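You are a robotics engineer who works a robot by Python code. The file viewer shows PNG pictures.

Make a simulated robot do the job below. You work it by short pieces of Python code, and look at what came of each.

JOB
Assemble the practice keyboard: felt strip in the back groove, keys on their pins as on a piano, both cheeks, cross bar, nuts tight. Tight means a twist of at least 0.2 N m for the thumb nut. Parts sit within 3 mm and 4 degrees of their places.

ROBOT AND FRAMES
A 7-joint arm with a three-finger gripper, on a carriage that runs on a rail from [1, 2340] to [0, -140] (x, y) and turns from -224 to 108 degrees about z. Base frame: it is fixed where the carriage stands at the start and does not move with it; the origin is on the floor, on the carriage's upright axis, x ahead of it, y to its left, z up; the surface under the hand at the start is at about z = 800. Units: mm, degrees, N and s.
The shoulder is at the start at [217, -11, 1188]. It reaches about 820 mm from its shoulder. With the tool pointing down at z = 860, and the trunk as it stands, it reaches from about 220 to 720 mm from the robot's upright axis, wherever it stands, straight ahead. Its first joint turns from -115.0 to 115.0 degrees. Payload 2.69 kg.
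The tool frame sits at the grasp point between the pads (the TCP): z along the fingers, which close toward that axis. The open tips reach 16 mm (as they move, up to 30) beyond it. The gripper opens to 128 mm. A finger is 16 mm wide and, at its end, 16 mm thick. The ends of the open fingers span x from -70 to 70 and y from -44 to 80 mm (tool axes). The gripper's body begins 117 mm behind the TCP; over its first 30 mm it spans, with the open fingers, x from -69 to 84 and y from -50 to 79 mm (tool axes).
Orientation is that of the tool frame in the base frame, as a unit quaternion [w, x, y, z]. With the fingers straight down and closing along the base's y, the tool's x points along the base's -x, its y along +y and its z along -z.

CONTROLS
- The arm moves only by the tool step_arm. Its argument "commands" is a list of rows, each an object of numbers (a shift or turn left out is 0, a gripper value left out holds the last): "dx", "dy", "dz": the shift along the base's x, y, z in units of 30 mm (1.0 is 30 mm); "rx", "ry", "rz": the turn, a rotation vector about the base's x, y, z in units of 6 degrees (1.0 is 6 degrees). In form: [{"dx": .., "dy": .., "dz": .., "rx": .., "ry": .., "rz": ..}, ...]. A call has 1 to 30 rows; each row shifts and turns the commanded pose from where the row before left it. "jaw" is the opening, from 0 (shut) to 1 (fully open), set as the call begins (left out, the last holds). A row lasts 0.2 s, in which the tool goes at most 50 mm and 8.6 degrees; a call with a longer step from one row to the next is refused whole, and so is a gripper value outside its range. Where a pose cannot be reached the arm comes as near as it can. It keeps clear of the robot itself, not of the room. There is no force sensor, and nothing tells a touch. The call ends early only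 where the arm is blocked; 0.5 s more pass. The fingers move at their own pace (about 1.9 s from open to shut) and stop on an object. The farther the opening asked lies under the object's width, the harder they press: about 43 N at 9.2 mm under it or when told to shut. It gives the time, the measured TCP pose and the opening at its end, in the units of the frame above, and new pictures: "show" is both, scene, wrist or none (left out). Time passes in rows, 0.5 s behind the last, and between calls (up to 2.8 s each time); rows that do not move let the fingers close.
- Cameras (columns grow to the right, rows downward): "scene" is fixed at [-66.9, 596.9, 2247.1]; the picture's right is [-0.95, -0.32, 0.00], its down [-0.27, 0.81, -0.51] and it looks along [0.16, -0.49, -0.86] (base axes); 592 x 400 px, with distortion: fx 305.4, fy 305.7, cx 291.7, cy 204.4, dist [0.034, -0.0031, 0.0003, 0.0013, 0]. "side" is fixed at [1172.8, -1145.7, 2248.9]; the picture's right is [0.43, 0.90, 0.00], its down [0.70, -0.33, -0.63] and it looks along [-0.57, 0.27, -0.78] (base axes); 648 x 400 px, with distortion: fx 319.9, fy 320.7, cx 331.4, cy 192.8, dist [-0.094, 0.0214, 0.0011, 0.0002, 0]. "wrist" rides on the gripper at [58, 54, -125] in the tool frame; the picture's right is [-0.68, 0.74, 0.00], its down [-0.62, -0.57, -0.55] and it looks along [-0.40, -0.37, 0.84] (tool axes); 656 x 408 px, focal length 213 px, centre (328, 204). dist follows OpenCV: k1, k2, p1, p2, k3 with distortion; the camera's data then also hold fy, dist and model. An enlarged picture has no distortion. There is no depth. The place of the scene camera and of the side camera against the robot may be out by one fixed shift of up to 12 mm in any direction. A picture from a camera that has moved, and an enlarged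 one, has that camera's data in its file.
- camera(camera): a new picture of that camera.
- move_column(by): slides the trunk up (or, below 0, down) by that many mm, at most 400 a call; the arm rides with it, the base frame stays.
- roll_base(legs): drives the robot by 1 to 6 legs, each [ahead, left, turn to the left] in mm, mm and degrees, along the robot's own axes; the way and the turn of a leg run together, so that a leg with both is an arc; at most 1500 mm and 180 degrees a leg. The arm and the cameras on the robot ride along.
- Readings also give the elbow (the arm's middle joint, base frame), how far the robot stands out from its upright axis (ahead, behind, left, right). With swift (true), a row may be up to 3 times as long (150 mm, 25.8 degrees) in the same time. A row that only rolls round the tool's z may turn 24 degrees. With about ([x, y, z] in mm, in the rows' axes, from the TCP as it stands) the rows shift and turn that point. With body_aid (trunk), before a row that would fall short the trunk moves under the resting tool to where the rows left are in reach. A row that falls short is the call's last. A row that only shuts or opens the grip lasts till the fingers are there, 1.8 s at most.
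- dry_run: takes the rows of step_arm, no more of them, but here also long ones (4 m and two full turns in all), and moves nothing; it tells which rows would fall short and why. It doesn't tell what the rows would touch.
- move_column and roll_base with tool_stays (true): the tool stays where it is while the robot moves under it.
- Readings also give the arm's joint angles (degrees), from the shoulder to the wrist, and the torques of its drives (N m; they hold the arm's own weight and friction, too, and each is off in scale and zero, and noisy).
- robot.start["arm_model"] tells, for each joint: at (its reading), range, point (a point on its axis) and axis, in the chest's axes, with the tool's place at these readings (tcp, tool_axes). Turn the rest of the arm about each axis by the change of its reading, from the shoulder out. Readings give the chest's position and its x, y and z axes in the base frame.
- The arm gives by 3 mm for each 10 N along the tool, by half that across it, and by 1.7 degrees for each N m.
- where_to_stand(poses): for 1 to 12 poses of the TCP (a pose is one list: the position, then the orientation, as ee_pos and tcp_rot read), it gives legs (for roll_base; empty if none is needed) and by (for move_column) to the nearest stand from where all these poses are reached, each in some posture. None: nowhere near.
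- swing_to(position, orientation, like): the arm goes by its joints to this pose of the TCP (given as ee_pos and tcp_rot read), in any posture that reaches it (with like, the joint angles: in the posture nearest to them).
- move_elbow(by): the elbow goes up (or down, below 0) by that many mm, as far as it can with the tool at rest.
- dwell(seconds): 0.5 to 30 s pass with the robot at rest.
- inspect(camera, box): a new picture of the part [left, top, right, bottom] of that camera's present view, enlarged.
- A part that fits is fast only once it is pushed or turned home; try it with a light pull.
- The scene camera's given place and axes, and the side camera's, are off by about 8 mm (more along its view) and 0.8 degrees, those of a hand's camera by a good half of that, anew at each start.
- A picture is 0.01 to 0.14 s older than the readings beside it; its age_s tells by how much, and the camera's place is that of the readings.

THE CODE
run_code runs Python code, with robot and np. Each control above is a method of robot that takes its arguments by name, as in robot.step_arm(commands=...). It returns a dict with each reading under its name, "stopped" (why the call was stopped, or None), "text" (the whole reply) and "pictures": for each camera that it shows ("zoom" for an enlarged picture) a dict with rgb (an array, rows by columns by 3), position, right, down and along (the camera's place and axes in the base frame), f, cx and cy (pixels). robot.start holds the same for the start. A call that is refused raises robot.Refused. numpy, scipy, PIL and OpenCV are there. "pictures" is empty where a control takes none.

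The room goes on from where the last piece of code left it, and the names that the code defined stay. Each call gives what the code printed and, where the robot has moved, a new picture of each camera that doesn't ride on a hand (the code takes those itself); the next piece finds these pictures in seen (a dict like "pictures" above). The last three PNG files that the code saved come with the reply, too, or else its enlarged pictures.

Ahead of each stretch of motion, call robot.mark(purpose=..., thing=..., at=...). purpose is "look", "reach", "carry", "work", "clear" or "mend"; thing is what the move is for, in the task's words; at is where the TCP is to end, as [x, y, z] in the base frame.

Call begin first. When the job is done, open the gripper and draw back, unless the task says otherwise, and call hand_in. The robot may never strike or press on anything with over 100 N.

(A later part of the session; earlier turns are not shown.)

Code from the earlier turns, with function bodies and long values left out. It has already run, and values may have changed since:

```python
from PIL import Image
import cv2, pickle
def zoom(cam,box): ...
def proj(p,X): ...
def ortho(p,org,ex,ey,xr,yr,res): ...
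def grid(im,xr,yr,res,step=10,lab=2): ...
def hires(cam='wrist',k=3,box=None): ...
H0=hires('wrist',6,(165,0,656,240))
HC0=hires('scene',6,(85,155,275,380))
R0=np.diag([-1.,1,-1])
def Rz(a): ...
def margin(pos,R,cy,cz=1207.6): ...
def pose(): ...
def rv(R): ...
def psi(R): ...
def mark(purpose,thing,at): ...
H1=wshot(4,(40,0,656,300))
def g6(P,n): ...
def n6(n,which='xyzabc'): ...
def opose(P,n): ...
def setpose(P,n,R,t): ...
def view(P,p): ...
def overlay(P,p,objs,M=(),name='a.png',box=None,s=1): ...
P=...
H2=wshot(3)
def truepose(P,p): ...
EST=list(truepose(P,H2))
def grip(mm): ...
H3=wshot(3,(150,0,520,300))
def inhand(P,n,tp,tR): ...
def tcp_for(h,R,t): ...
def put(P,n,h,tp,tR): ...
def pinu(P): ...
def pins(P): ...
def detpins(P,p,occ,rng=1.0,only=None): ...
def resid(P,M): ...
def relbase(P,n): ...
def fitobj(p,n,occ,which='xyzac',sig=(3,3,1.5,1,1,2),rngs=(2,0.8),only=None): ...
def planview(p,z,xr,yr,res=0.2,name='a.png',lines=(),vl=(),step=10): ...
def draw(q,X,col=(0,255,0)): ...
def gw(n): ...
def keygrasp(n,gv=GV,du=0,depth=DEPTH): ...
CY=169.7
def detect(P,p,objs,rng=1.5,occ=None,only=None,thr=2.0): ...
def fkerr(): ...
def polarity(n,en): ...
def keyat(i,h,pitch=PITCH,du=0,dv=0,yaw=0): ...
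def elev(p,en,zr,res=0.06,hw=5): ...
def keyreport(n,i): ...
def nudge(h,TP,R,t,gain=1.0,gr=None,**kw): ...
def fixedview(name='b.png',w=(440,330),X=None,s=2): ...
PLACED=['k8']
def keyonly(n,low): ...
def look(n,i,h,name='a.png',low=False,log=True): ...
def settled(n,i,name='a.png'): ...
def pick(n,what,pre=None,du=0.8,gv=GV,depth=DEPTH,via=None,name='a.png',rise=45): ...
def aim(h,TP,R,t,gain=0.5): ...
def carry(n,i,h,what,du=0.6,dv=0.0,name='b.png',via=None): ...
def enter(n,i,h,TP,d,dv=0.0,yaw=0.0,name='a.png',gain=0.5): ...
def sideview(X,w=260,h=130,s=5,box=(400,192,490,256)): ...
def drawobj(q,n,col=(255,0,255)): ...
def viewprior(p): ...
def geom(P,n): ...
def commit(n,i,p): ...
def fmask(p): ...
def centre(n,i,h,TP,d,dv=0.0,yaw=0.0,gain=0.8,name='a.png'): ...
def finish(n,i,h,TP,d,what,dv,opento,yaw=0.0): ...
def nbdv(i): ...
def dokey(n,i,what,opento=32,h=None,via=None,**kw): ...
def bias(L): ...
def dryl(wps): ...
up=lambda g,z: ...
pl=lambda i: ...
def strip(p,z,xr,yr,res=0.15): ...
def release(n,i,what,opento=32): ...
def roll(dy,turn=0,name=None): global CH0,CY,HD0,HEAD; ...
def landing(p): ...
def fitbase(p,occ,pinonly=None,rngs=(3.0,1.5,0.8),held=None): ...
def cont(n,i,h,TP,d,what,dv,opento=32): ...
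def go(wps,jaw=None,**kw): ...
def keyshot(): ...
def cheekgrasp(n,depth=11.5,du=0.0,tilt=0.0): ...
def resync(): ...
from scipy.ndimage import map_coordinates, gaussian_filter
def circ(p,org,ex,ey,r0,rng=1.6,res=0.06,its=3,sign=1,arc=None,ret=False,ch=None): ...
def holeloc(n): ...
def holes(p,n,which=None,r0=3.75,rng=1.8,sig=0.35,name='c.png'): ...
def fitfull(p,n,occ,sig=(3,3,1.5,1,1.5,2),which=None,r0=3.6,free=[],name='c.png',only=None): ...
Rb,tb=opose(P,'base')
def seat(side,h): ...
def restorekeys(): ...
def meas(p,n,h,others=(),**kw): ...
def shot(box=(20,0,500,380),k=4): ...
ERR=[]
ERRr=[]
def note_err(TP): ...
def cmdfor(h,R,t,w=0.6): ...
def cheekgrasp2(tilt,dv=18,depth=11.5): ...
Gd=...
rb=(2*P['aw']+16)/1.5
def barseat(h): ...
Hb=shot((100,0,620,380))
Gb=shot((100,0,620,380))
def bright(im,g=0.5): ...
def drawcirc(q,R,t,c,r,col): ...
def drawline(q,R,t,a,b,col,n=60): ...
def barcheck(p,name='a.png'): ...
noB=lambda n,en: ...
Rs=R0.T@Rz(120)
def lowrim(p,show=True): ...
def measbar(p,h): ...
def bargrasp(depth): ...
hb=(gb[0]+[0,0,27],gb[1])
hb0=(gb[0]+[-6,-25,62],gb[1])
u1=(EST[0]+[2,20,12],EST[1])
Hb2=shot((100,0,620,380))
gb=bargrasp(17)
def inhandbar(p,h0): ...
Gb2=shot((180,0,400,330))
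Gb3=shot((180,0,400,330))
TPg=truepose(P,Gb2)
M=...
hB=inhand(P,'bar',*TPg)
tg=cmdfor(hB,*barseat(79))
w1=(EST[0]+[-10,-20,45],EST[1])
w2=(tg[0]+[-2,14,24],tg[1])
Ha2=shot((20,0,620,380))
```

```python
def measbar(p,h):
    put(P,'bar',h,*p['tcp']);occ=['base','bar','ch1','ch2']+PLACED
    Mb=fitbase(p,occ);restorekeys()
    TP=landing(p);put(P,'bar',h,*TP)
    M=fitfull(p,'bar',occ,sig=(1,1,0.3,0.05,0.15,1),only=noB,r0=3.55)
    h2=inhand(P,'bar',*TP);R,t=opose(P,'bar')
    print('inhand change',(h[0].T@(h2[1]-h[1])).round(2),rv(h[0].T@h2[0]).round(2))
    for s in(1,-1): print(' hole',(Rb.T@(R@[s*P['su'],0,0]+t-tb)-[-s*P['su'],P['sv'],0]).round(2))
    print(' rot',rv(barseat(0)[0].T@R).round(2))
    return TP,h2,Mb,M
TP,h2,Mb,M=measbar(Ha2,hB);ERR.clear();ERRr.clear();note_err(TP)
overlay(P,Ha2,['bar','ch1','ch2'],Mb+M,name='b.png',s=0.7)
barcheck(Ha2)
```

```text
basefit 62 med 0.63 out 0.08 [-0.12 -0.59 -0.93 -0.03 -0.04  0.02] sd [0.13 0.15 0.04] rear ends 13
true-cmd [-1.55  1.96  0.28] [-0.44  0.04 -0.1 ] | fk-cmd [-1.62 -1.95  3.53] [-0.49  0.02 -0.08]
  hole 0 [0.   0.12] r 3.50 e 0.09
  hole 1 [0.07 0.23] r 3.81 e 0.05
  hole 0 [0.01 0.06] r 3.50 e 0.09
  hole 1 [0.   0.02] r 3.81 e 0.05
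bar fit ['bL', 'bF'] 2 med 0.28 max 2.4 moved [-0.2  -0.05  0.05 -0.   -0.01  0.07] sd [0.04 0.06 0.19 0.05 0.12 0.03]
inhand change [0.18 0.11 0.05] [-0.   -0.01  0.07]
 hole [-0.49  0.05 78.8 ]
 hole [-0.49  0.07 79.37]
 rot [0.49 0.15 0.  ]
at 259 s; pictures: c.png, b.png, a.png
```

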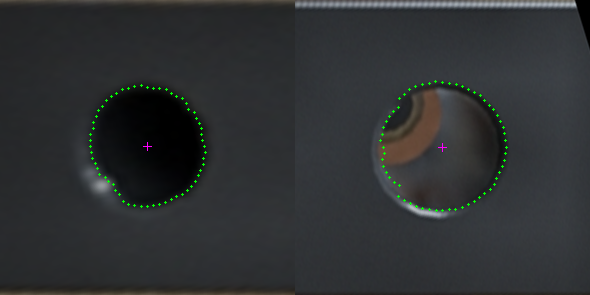

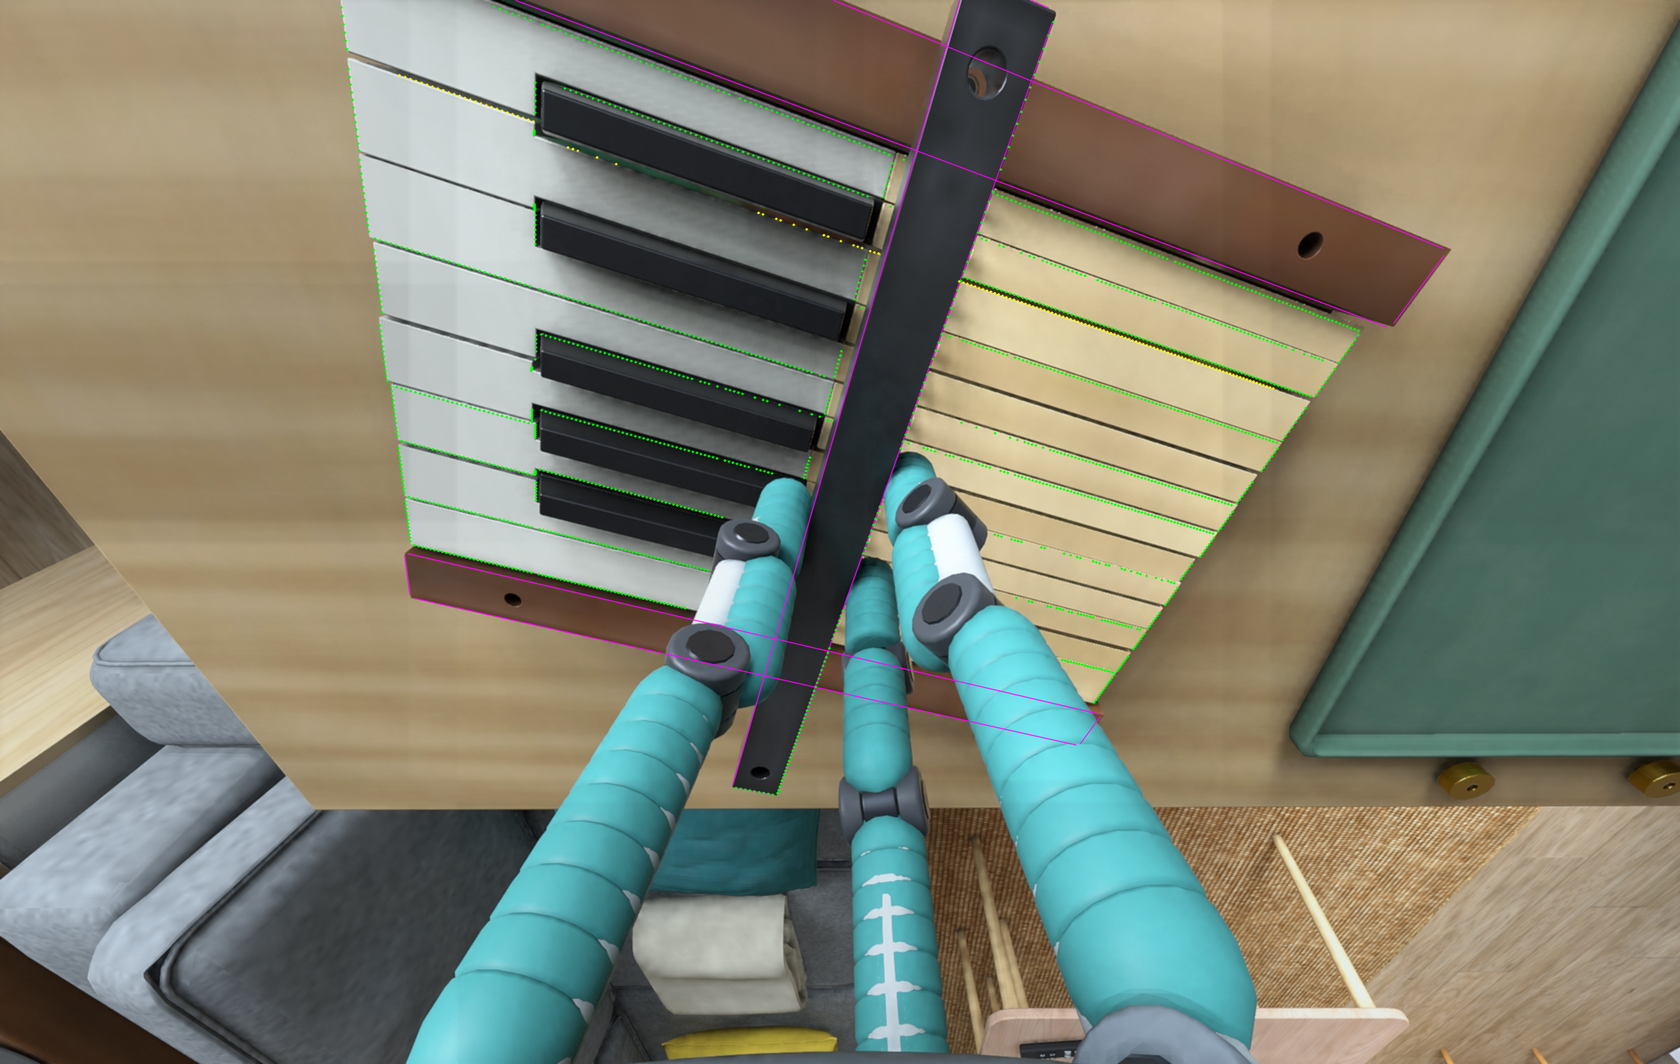

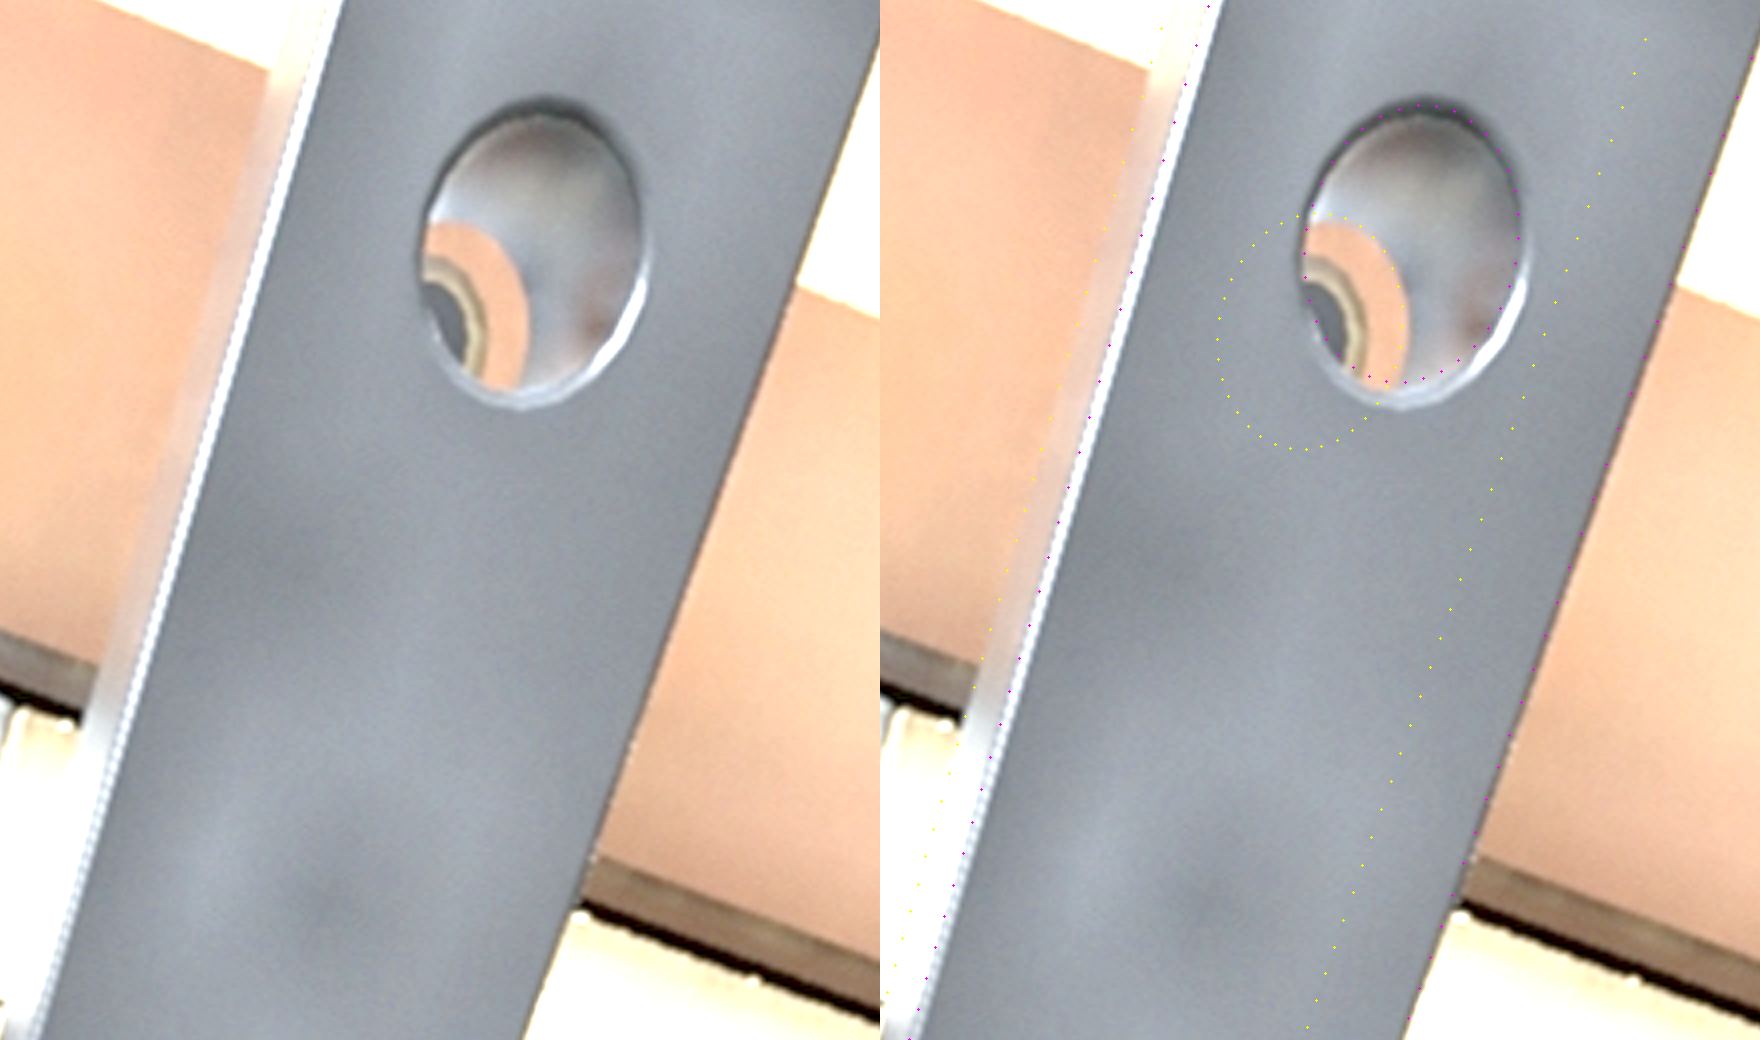

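```python
ERR.insert(0,np.array([-1.55,1.53,0.43]));ERRr.insert(0,np.array([0.1,0.07,-0.06]))
hB=(h2[0],(h2[1]+hB[1])/2)
b=cmdfor(hB,*barseat(70),w=0.2);print((b[0]-EST[0]).round(2))
go([b],v=4,acc=3)
Ha3=shot((100,0,620,380))
TP,h2,Mb,M=measbar(Ha3,hB);note_err(TP)
barcheck(Ha3)
```

```text
[ 0.35 -0.37 -9.07]
4 rows t 259.9 pos [ 579.4 -182.9  919. ] psi 42.45 tilt [0. 0.] grip 27.1 q [28.1, 11.9, 67.7, 49.9, -20.5, 73.4, -103.4] tq [-0.07, 1.82, -16.68, -4.79, -0.03, -0.01, 0.05] stopped None err [-2.6   2.36 -0.83] [-0.18  0.17 -0.1 ]
basefit 67 med 0.42 out 0.01 [-0.37 -1.05 -0.1   0.16  0.13 -0.  ] sd [0.11 0.15 0.03] rear ends 13
true-cmd [-1.81  1.5  -0.14] [-0.26  0.16 -0.16] | fk-cmd [-2.39 -1.7   2.88] [-0.27  0.15 -0.09]
  hole 0 [0.   0.09] r 3.50 e 0.10
  hole 1 [0.08 0.19] r 3.79 e 0.04
  hole 0 [0.   0.04] r 3.50 e 0.10
  hole 1 [0.   0.04] r 3.78 e 0.05
bar fit ['bL', 'bF'] 2 med 0.29 max 2.0 moved [-0.12  0.    0.07 -0.   -0.01  0.  ] sd [0.04 0.06 0.19 0.05 0.12 0.03]
inhand change [0.12 0.03 0.07] [-0.   -0.01  0.  ]
 hole [-0.35 -0.29 69.8 ]
 hole [-0.35 -0.56 69.4 ]
 rot [ 0.06 -0.11 -0.07]
at 260 s; pictures: scene, side, c.png, a.png
```

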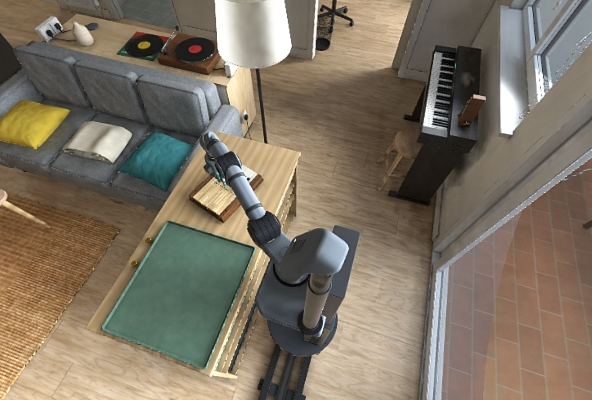

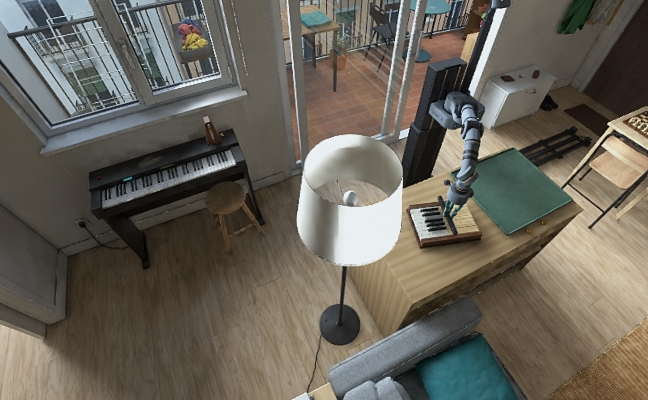

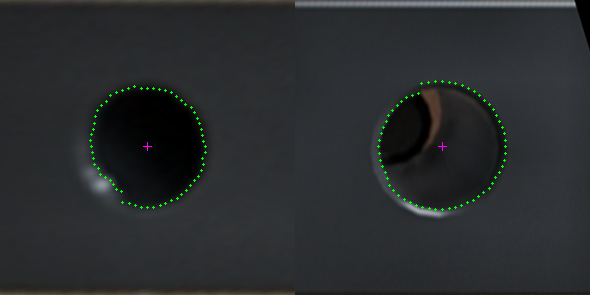

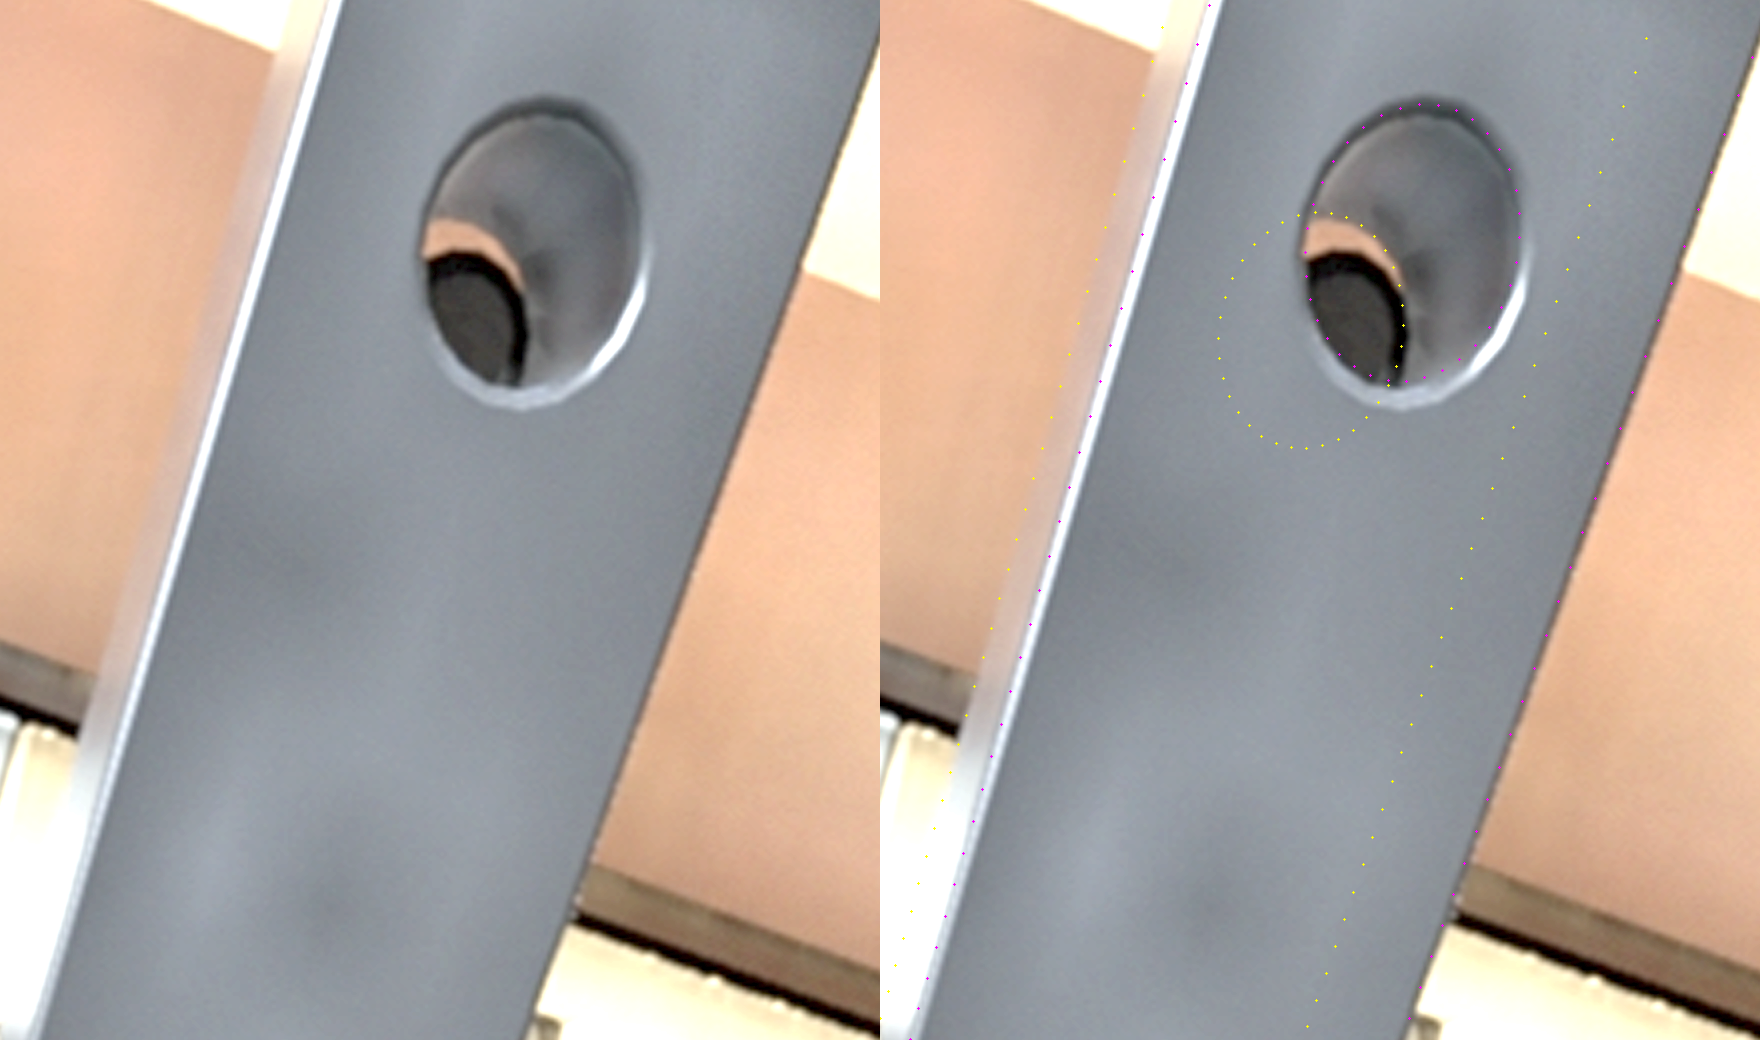

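```python
go([cmdfor(hB,*barseat(41.4),w=0.3)],v=10,acc=6,vend=3)
Ha4=shot((100,0,620,380))
TP,h2,Mb,M=measbar(Ha4,hB);note_err(TP)
if relbase(P,'bar')[2]<44:
    mark('clear','cross bar',EST[0]+[0,0,50])
    grip(36)
    Ha5=shot((20,0,656,380))
    setpose(P,'bar',*barseat(P['chh']));occ=['base','bar','ch1','ch2']+PLACED
    Mb=fitbase(Ha5,occ);restorekeys()
    M=fitfull(Ha5,'bar',occ,sig=(1,1,3,0.05,0.6,1),only=lambda n,en:en!='bB',which=[],r0=3.55)
    print(relbase(P,'bar').round(2))
    overlay(P,Ha5,['bar','ch1','ch2'],M,name='a.png',s=0.7)
```

```text
5 rows t 261.4 pos [ 579.3 -182.7  891.4] psi 42.45 tilt [ 0.0014 -0.0037] grip 27.1 q [28.0, 12.0, 71.2, 49.3, -19.4, 69.9, -102.2] tq [0.96, 1.05, -16.5, -5.06, -0.1, 0.11, -0.02] stopped None err [-2.84  2.39 -0.08] [-0.39  0.15 -0.14]
basefit 65 med 0.50 out 0.08 [ 0.35 -0.54  0.36  0.07 -0.14  0.07] sd [0.11 0.15 0.03] rear ends 13
true-cmd [-2.11  2.19  0.4 ] [-0.3   0.22 -0.16] | fk-cmd [-2.81 -1.7   2.88] [-0.28  0.29 -0.1 ]
  hole 0 [-0.2   0.13] r 3.85 e 0.14
  hole 1 [ 0.62 -0.86] r 2.76 e 0.18
  hole 0 [-0.08  0.03] r 3.85 e 0.14
  hole 1 [ 0.75 -0.86] r 2.75 e 0.17
bar fit ['bL', 'bF'] 1 med 0.52 max 0.8 moved [ 0.22  0.    0.02 -0.   -0.02 -0.06] sd [0.44 0.12 0.28 0.05 0.14 0.04]
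inhand change [-0.21 -0.07  0.02] [-0.   -0.02 -0.06]
 hole [-0.42  0.61 41.93]
 hole [-0.42  0.24 41.56]
 rot [ 0.11 -0.1  -0.1 ]
t 261.9 pos [ 579.5 -182.9  891.3] psi 42.45 tilt [-0.0011 -0.0026] grip 35.9 q [28.0, 11.9, 71.3, 49.1, -19.4, 70.0, -102.2] tq [0.77, 1.48, -16.34, -4.54, -0.05, 0.05, 0.01] stopped None err [-2.64  2.19 -0.18] [-0.32  0.29 -0.14]
basefit 62 med 0.56 out 0.06 [ 0.18 -0.5  -0.    0.08 -0.11  0.08] sd [0.11 0.15 0.03] rear ends 13
bar fit ['bL', 'bF'] 0 med 0.05 max 0.1 moved [ 0.09  0.41  0.23  0.   -0.03  0.01] sd [0.96 0.27 1.18 0.05 0.56 0.12]
[  -0.04    1.16   37.17    0.     -0.03 -179.99]
at 262 s; pictures: scene, side, c.png, a.png
```

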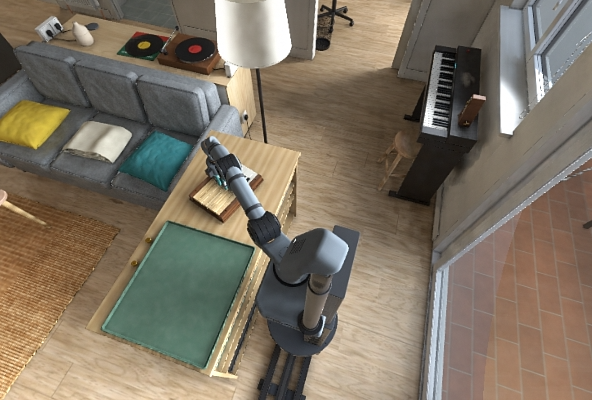

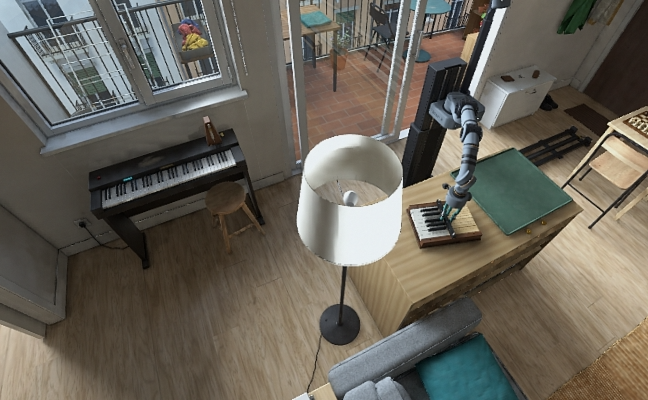

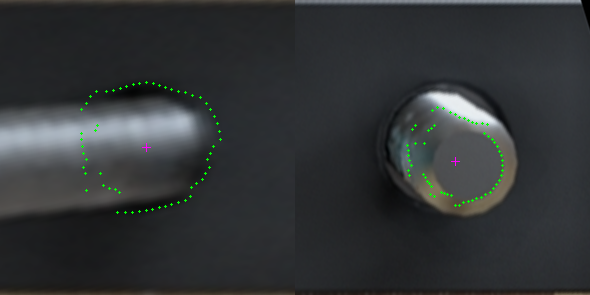

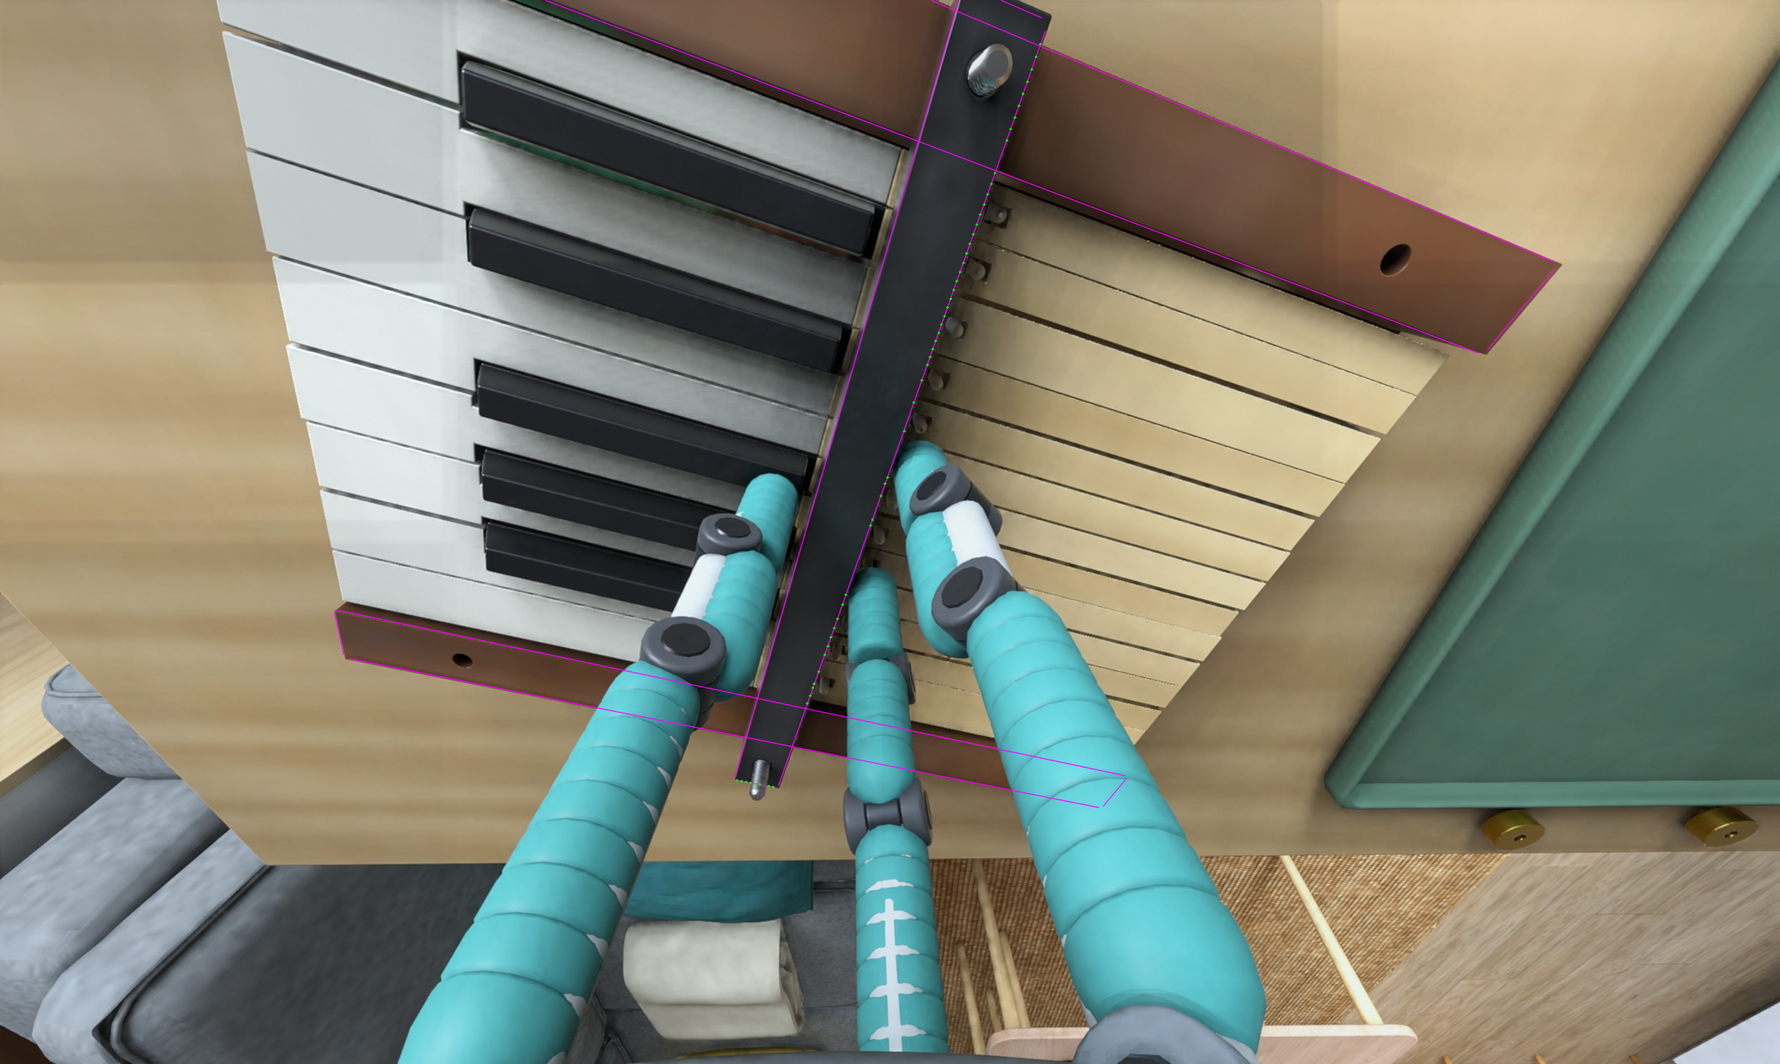

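```python
sv_bar=g6(P,'bar').copy()
NA=np.array([828,343,813.]);NB=np.array([828,195,813.])
SS=hires('side',6,(495,195,560,240));SC=hires('scene',6,(125,225,170,290))
cands=['Ha5','Ha2','Ha','Hb','Hb2','Hd','Gd','Hc','HC0','HS0','H0','H1','H2','H3','SS','SC']
def nutcrops(N,name,S=300):
    ims=[];out=[]
    for nm in cands:
        p=globals().get(nm)
        if p is None: continue
        q=view(P,p);d=(N-q['position'])@q['along']
        if d<=0: continue
        uv=proj(q,N)[0];h,w=p['rgb'].shape[:2]
        if not(20<uv[0]<w-20 and 20<uv[1]<h-20): continue
        im,m=ortho(q,N,[1,0,0],[0,1,0],(-45,45),(-45,45),0.3)
        im=np.ascontiguousarray(bright(im,0.7));cv2.putText(im,nm,(5,20),0,0.6,(255,255,255),1);cv2.drawMarker(im,(150,150),(255,0,255),0,10);ims.append(im);out.append(nm)
    ims+=[ims[0]*0]*((-len(ims))%5)
    Image.fromarray(np.vstack([np.hstack(ims[i:i+5]) for i in range(0,len(ims),5)])).save(name);return out
print(nutcrops(NA,'a.png'),nutcrops(NB,'b.png'))
```

```text
['Ha5', 'Ha2', 'Ha', 'Hb', 'Hb2', 'Hd', 'Gd', 'Hc', 'HC0', 'HS0', 'H0', 'H1', 'H2', 'SS', 'SC'] ['Ha5', 'Ha2', 'Ha', 'Hb', 'Hb2', 'Hd', 'Gd', 'Hc', 'HC0', 'HS0', 'H0', 'H1', 'H2', 'H3', 'SS', 'SC']
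at 262 s; pictures: a.png, b.png
```

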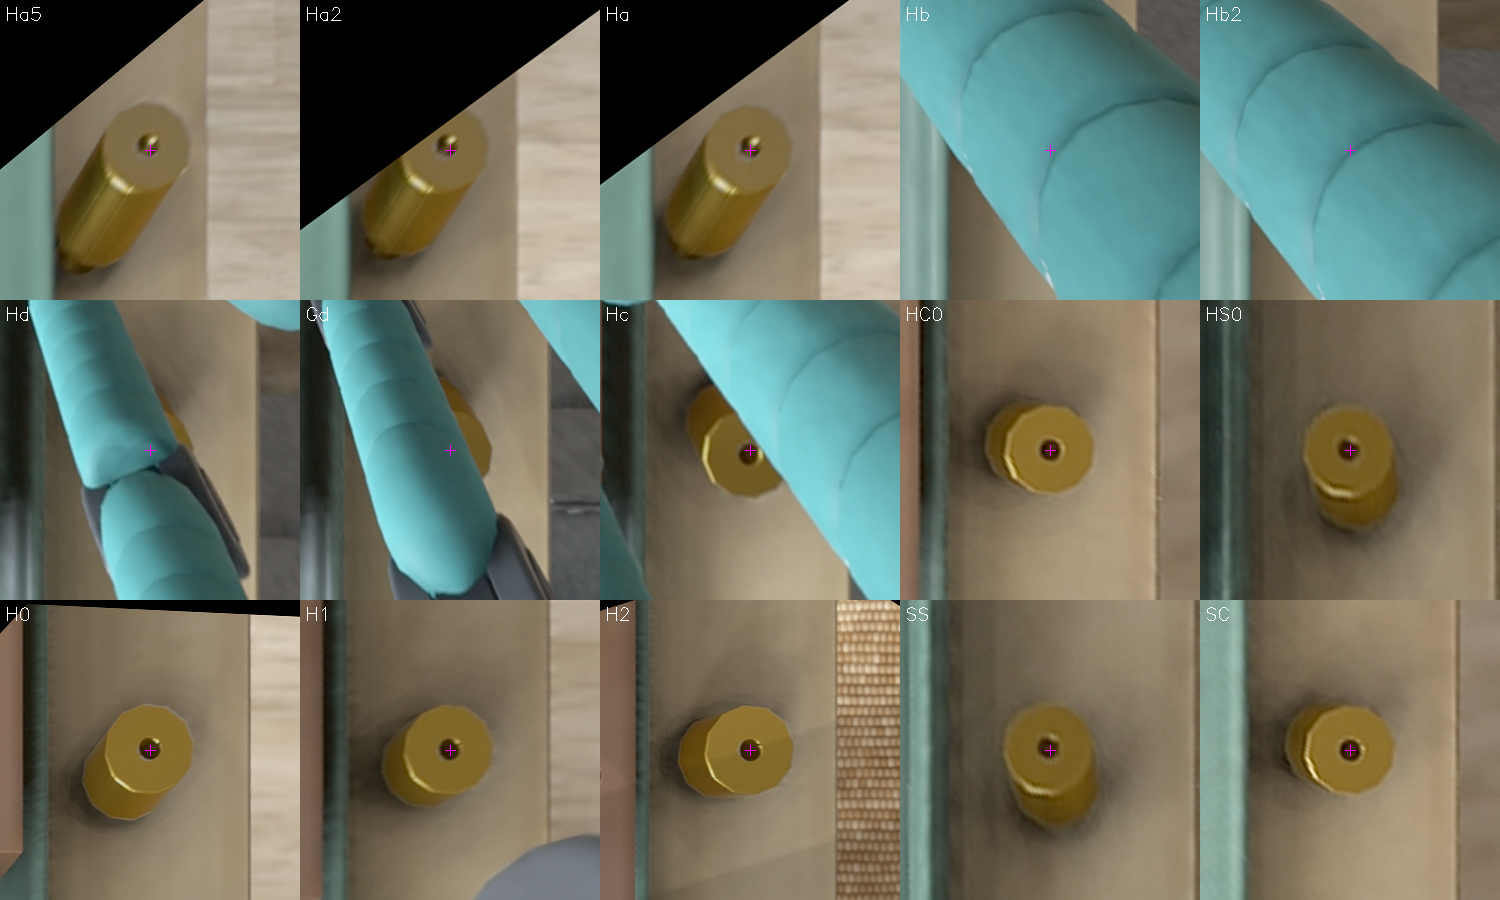

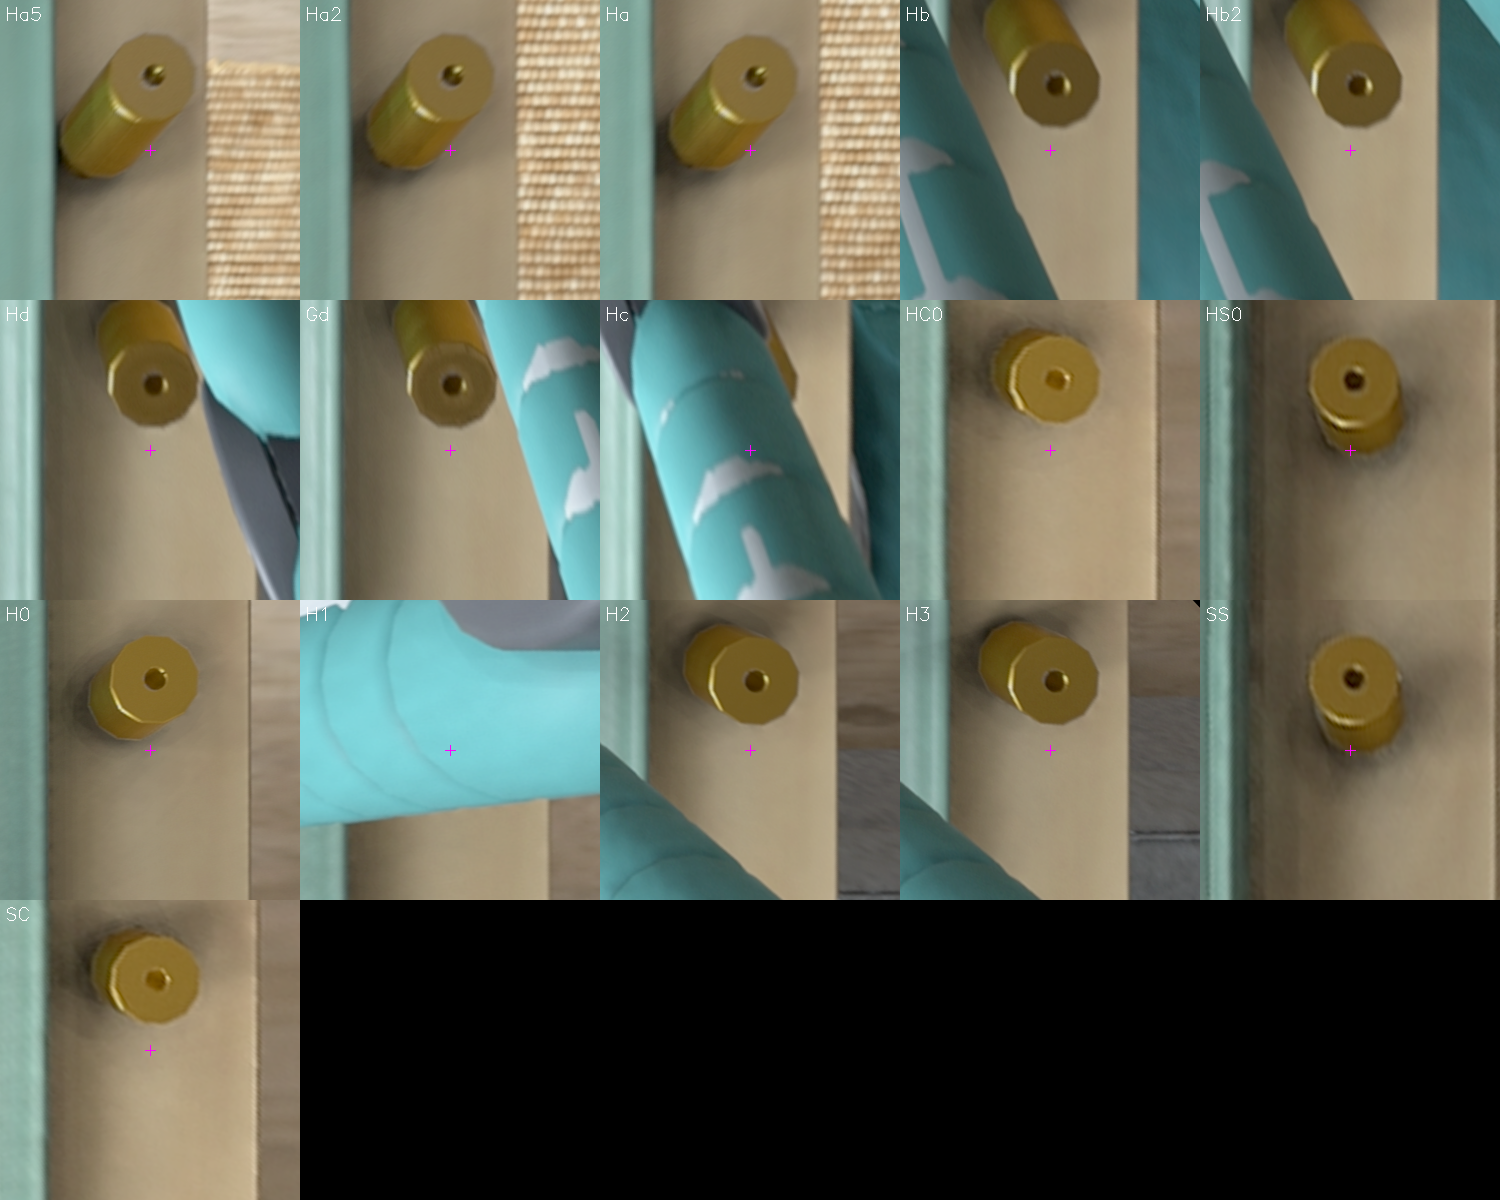

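```python
NA=np.array([828.0,343.3,813.3]);NB=np.array([829.4,215.9,813.3])
def nutelev(p,N,res=0.08):
    q=view(P,p);d=N-q['position'];lat=np.cross(d,[0,0,1.]);lat/=np.linalg.norm(lat)
    im,m=ortho(q,N*[1,1,0],lat,[0,0,1.],(-20,20),(790,824),res);el=np.degrees(np.arctan2(-d[2],np.hypot(*d[:2])))
    im=grid(np.ascontiguousarray(bright(im,0.7)),(-20,20),(790,824),res,5,1);cv2.putText(im,'el %.1f'%el,(380,400),0,0.6,(255,255,255),1);return im
z=[zoom('wrist',b) for b in ([533,278,583,310],[610,278,656,307])]
for q in z: q.update(cam='wrist',id=Ha5['id'],cx=q['cx']-0.5,cy=q['cy']-0.5,tcp=Ha5['tcp'],read=Ha5['read'])
Image.fromarray(np.vstack([np.hstack([nutelev(z[1],NA),nutelev(z[0],NB),nutelev(Gd,NB)]),np.hstack([nutelev(Hb,NB),nutelev(Gb,NB),nutelev(H0,NA)])])).save('a.png')
Image.fromarray(np.hstack([bright(q['rgb'],0.7) for q in z])).save('b.png')
```

```text
at 262 s; pictures: a.png, b.png
```

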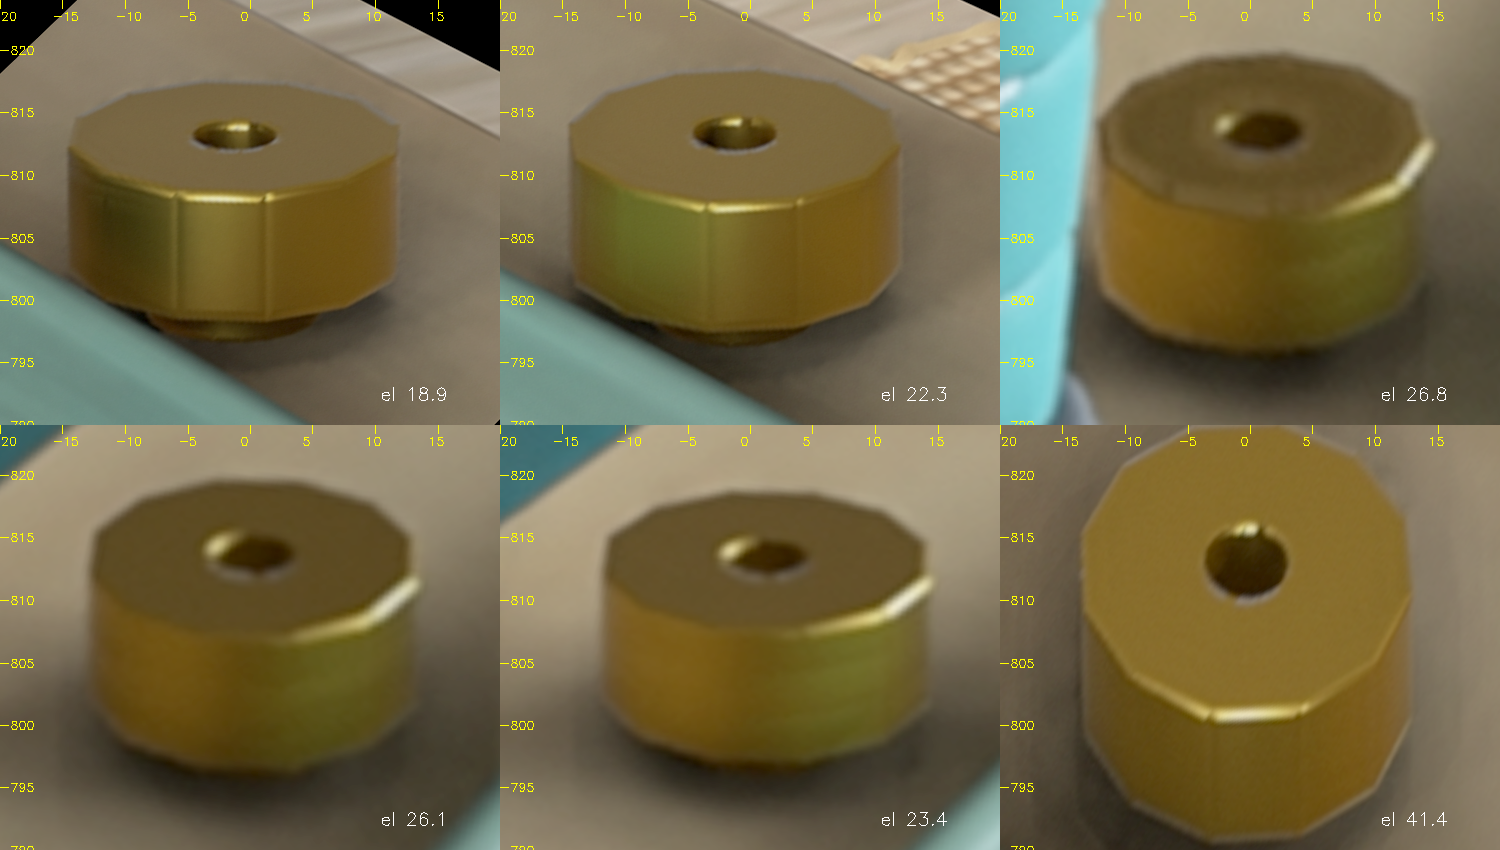

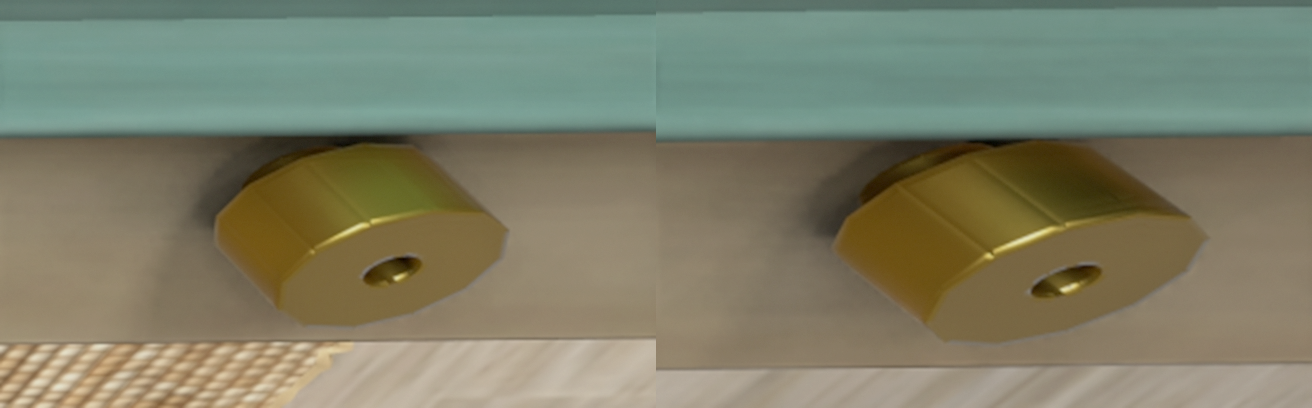

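```python
def nutfit(p,N,R=np.eye(3),af=12.9,yaw=None,half=True,rng=1.5,res=0.08):
    """top face of a nut in the plane through N: hole centre, outline centre, flats"""
    q=view(P,p);c,r,e,imh=circ(p,N,R[:,0],R[:,1],3.3,1.3)
    N2=N+R[:,:2]@c;W=18
    im,m=ortho(q,N2,R[:,0],R[:,1],(-W,W),(-W,W),res);f=gaussian_filter(im.astype(float),(1.5,1.5,0))
    d=R.T@(N2-q['position']);a0=np.degrees(np.arctan2(d[1],d[0]))
    th=np.radians(a0+np.arange(-85,86,1.5));rr=np.arange(af-rng,af+rng+0.5,0.03)
    X=np.outer(np.cos(th),rr);Y=np.outer(np.sin(th),rr)
    v=np.stack([map_coordinates(f[...,k],[(W-Y)/res,(X+W)/res],order=1) for k in range(3)],-1)
    g=np.linalg.norm(np.gradient(v,axis=1),axis=2);re=rr[g.argmax(1)]
    best=None
    for y0 in np.arange(0,30,0.5):
        da=np.radians((np.degrees(th)-y0+15)%30-15);A=np.c_[np.cos(th),np.sin(th),1/np.cos(da)];w=np.ones(len(th))
        for k in range(6):
            s=np.linalg.lstsq(A*w[:,None],re*w,rcond=None)[0];ee=re-A@s;w=1/np.sqrt(1+(ee/0.1)**2)
        cost=np.log(1+(ee/0.1)**2).mean()
        if best is None or cost<best[0]:best=(cost,y0,s)
    cost,y0,s=best
    out=np.ascontiguousarray(bright(im,0.7))
    for t_,r_ in zip(th,re): cv2.circle(out,(int((r_*np.cos(t_)+W)/res),int((W-r_*np.sin(t_))/res)),1,(0,255,0),-1)
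    a=np.radians(y0+15+30*np.arange(13));pts=np.c_[(s[0]+s[2]/np.cos(np.pi/12)*np.cos(a)+W)/res,(W-s[1]-s[2]/np.cos(np.pi/12)*np.sin(a))/res]
    for u in pts: cv2.circle(out,(int(u[0]),int(u[1])),2,(255,0,255),-1)
    cv2.circle(out,(int(W/res),int(W/res)),int(r/res),(255,0,255),1)
    print('hole',N2.round(2),'r %.2f e %.2f'%(r,e),'| outline off',s[:2].round(2),'apothem %.2f flats at %.1f cost %.2f'%(s[2],y0,cost))
    return N2,y0,out
ims=[]
for p,N in [(H0,NA),(H1,NA),(H2,NA),(HC0,NA),(H0,NB),(H2,NB),(H3,NB),(HC0,NB)]: ims.append(nutfit(p,N)[2])
Image.fromarray(np.vstack([np.hstack(ims[:4]),np.hstack(ims[4:])])).save('a.png')
```

```text
hole [827.6 343.3 813.3] r 3.21 e 0.07 | outline off [-0.58 -0.34] apothem 13.21 flats at 23.0 cost 0.94
hole [827.45 343.11 813.3 ] r 3.05 e 0.14 | outline off [0.11 0.38] apothem 12.85 flats at 23.0 cost 1.08
hole [827.63 342.96 813.3 ] r 3.17 e 0.07 | outline off [-0.49  0.05] apothem 13.24 flats at 23.5 cost 0.63
hole [827.76 343.1  813.3 ] r 3.13 e 0.07 | outline off [0.23 0.25] apothem 12.80 flats at 23.5 cost 0.84
hole [829.16 216.21 813.3 ] r 3.18 e 0.07 | outline off [-0.4  -0.24] apothem 13.09 flats at 26.5 cost 0.37
hole [829.11 215.83 813.3 ] r 3.08 e 0.11 | outline off [-0.    0.18] apothem 13.01 flats at 27.0 cost 0.35
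hole [829.04 215.87 813.3 ] r 3.11 e 0.12 | outline off [-0.11  0.2 ] apothem 13.03 flats at 26.5 cost 0.39
hole [829.36 216.07 813.3 ] r 3.09 e 0.08 | outline off [0.18 0.29] apothem 12.90 flats at 28.0 cost 0.82
at 262 s; pictures: a.png
```

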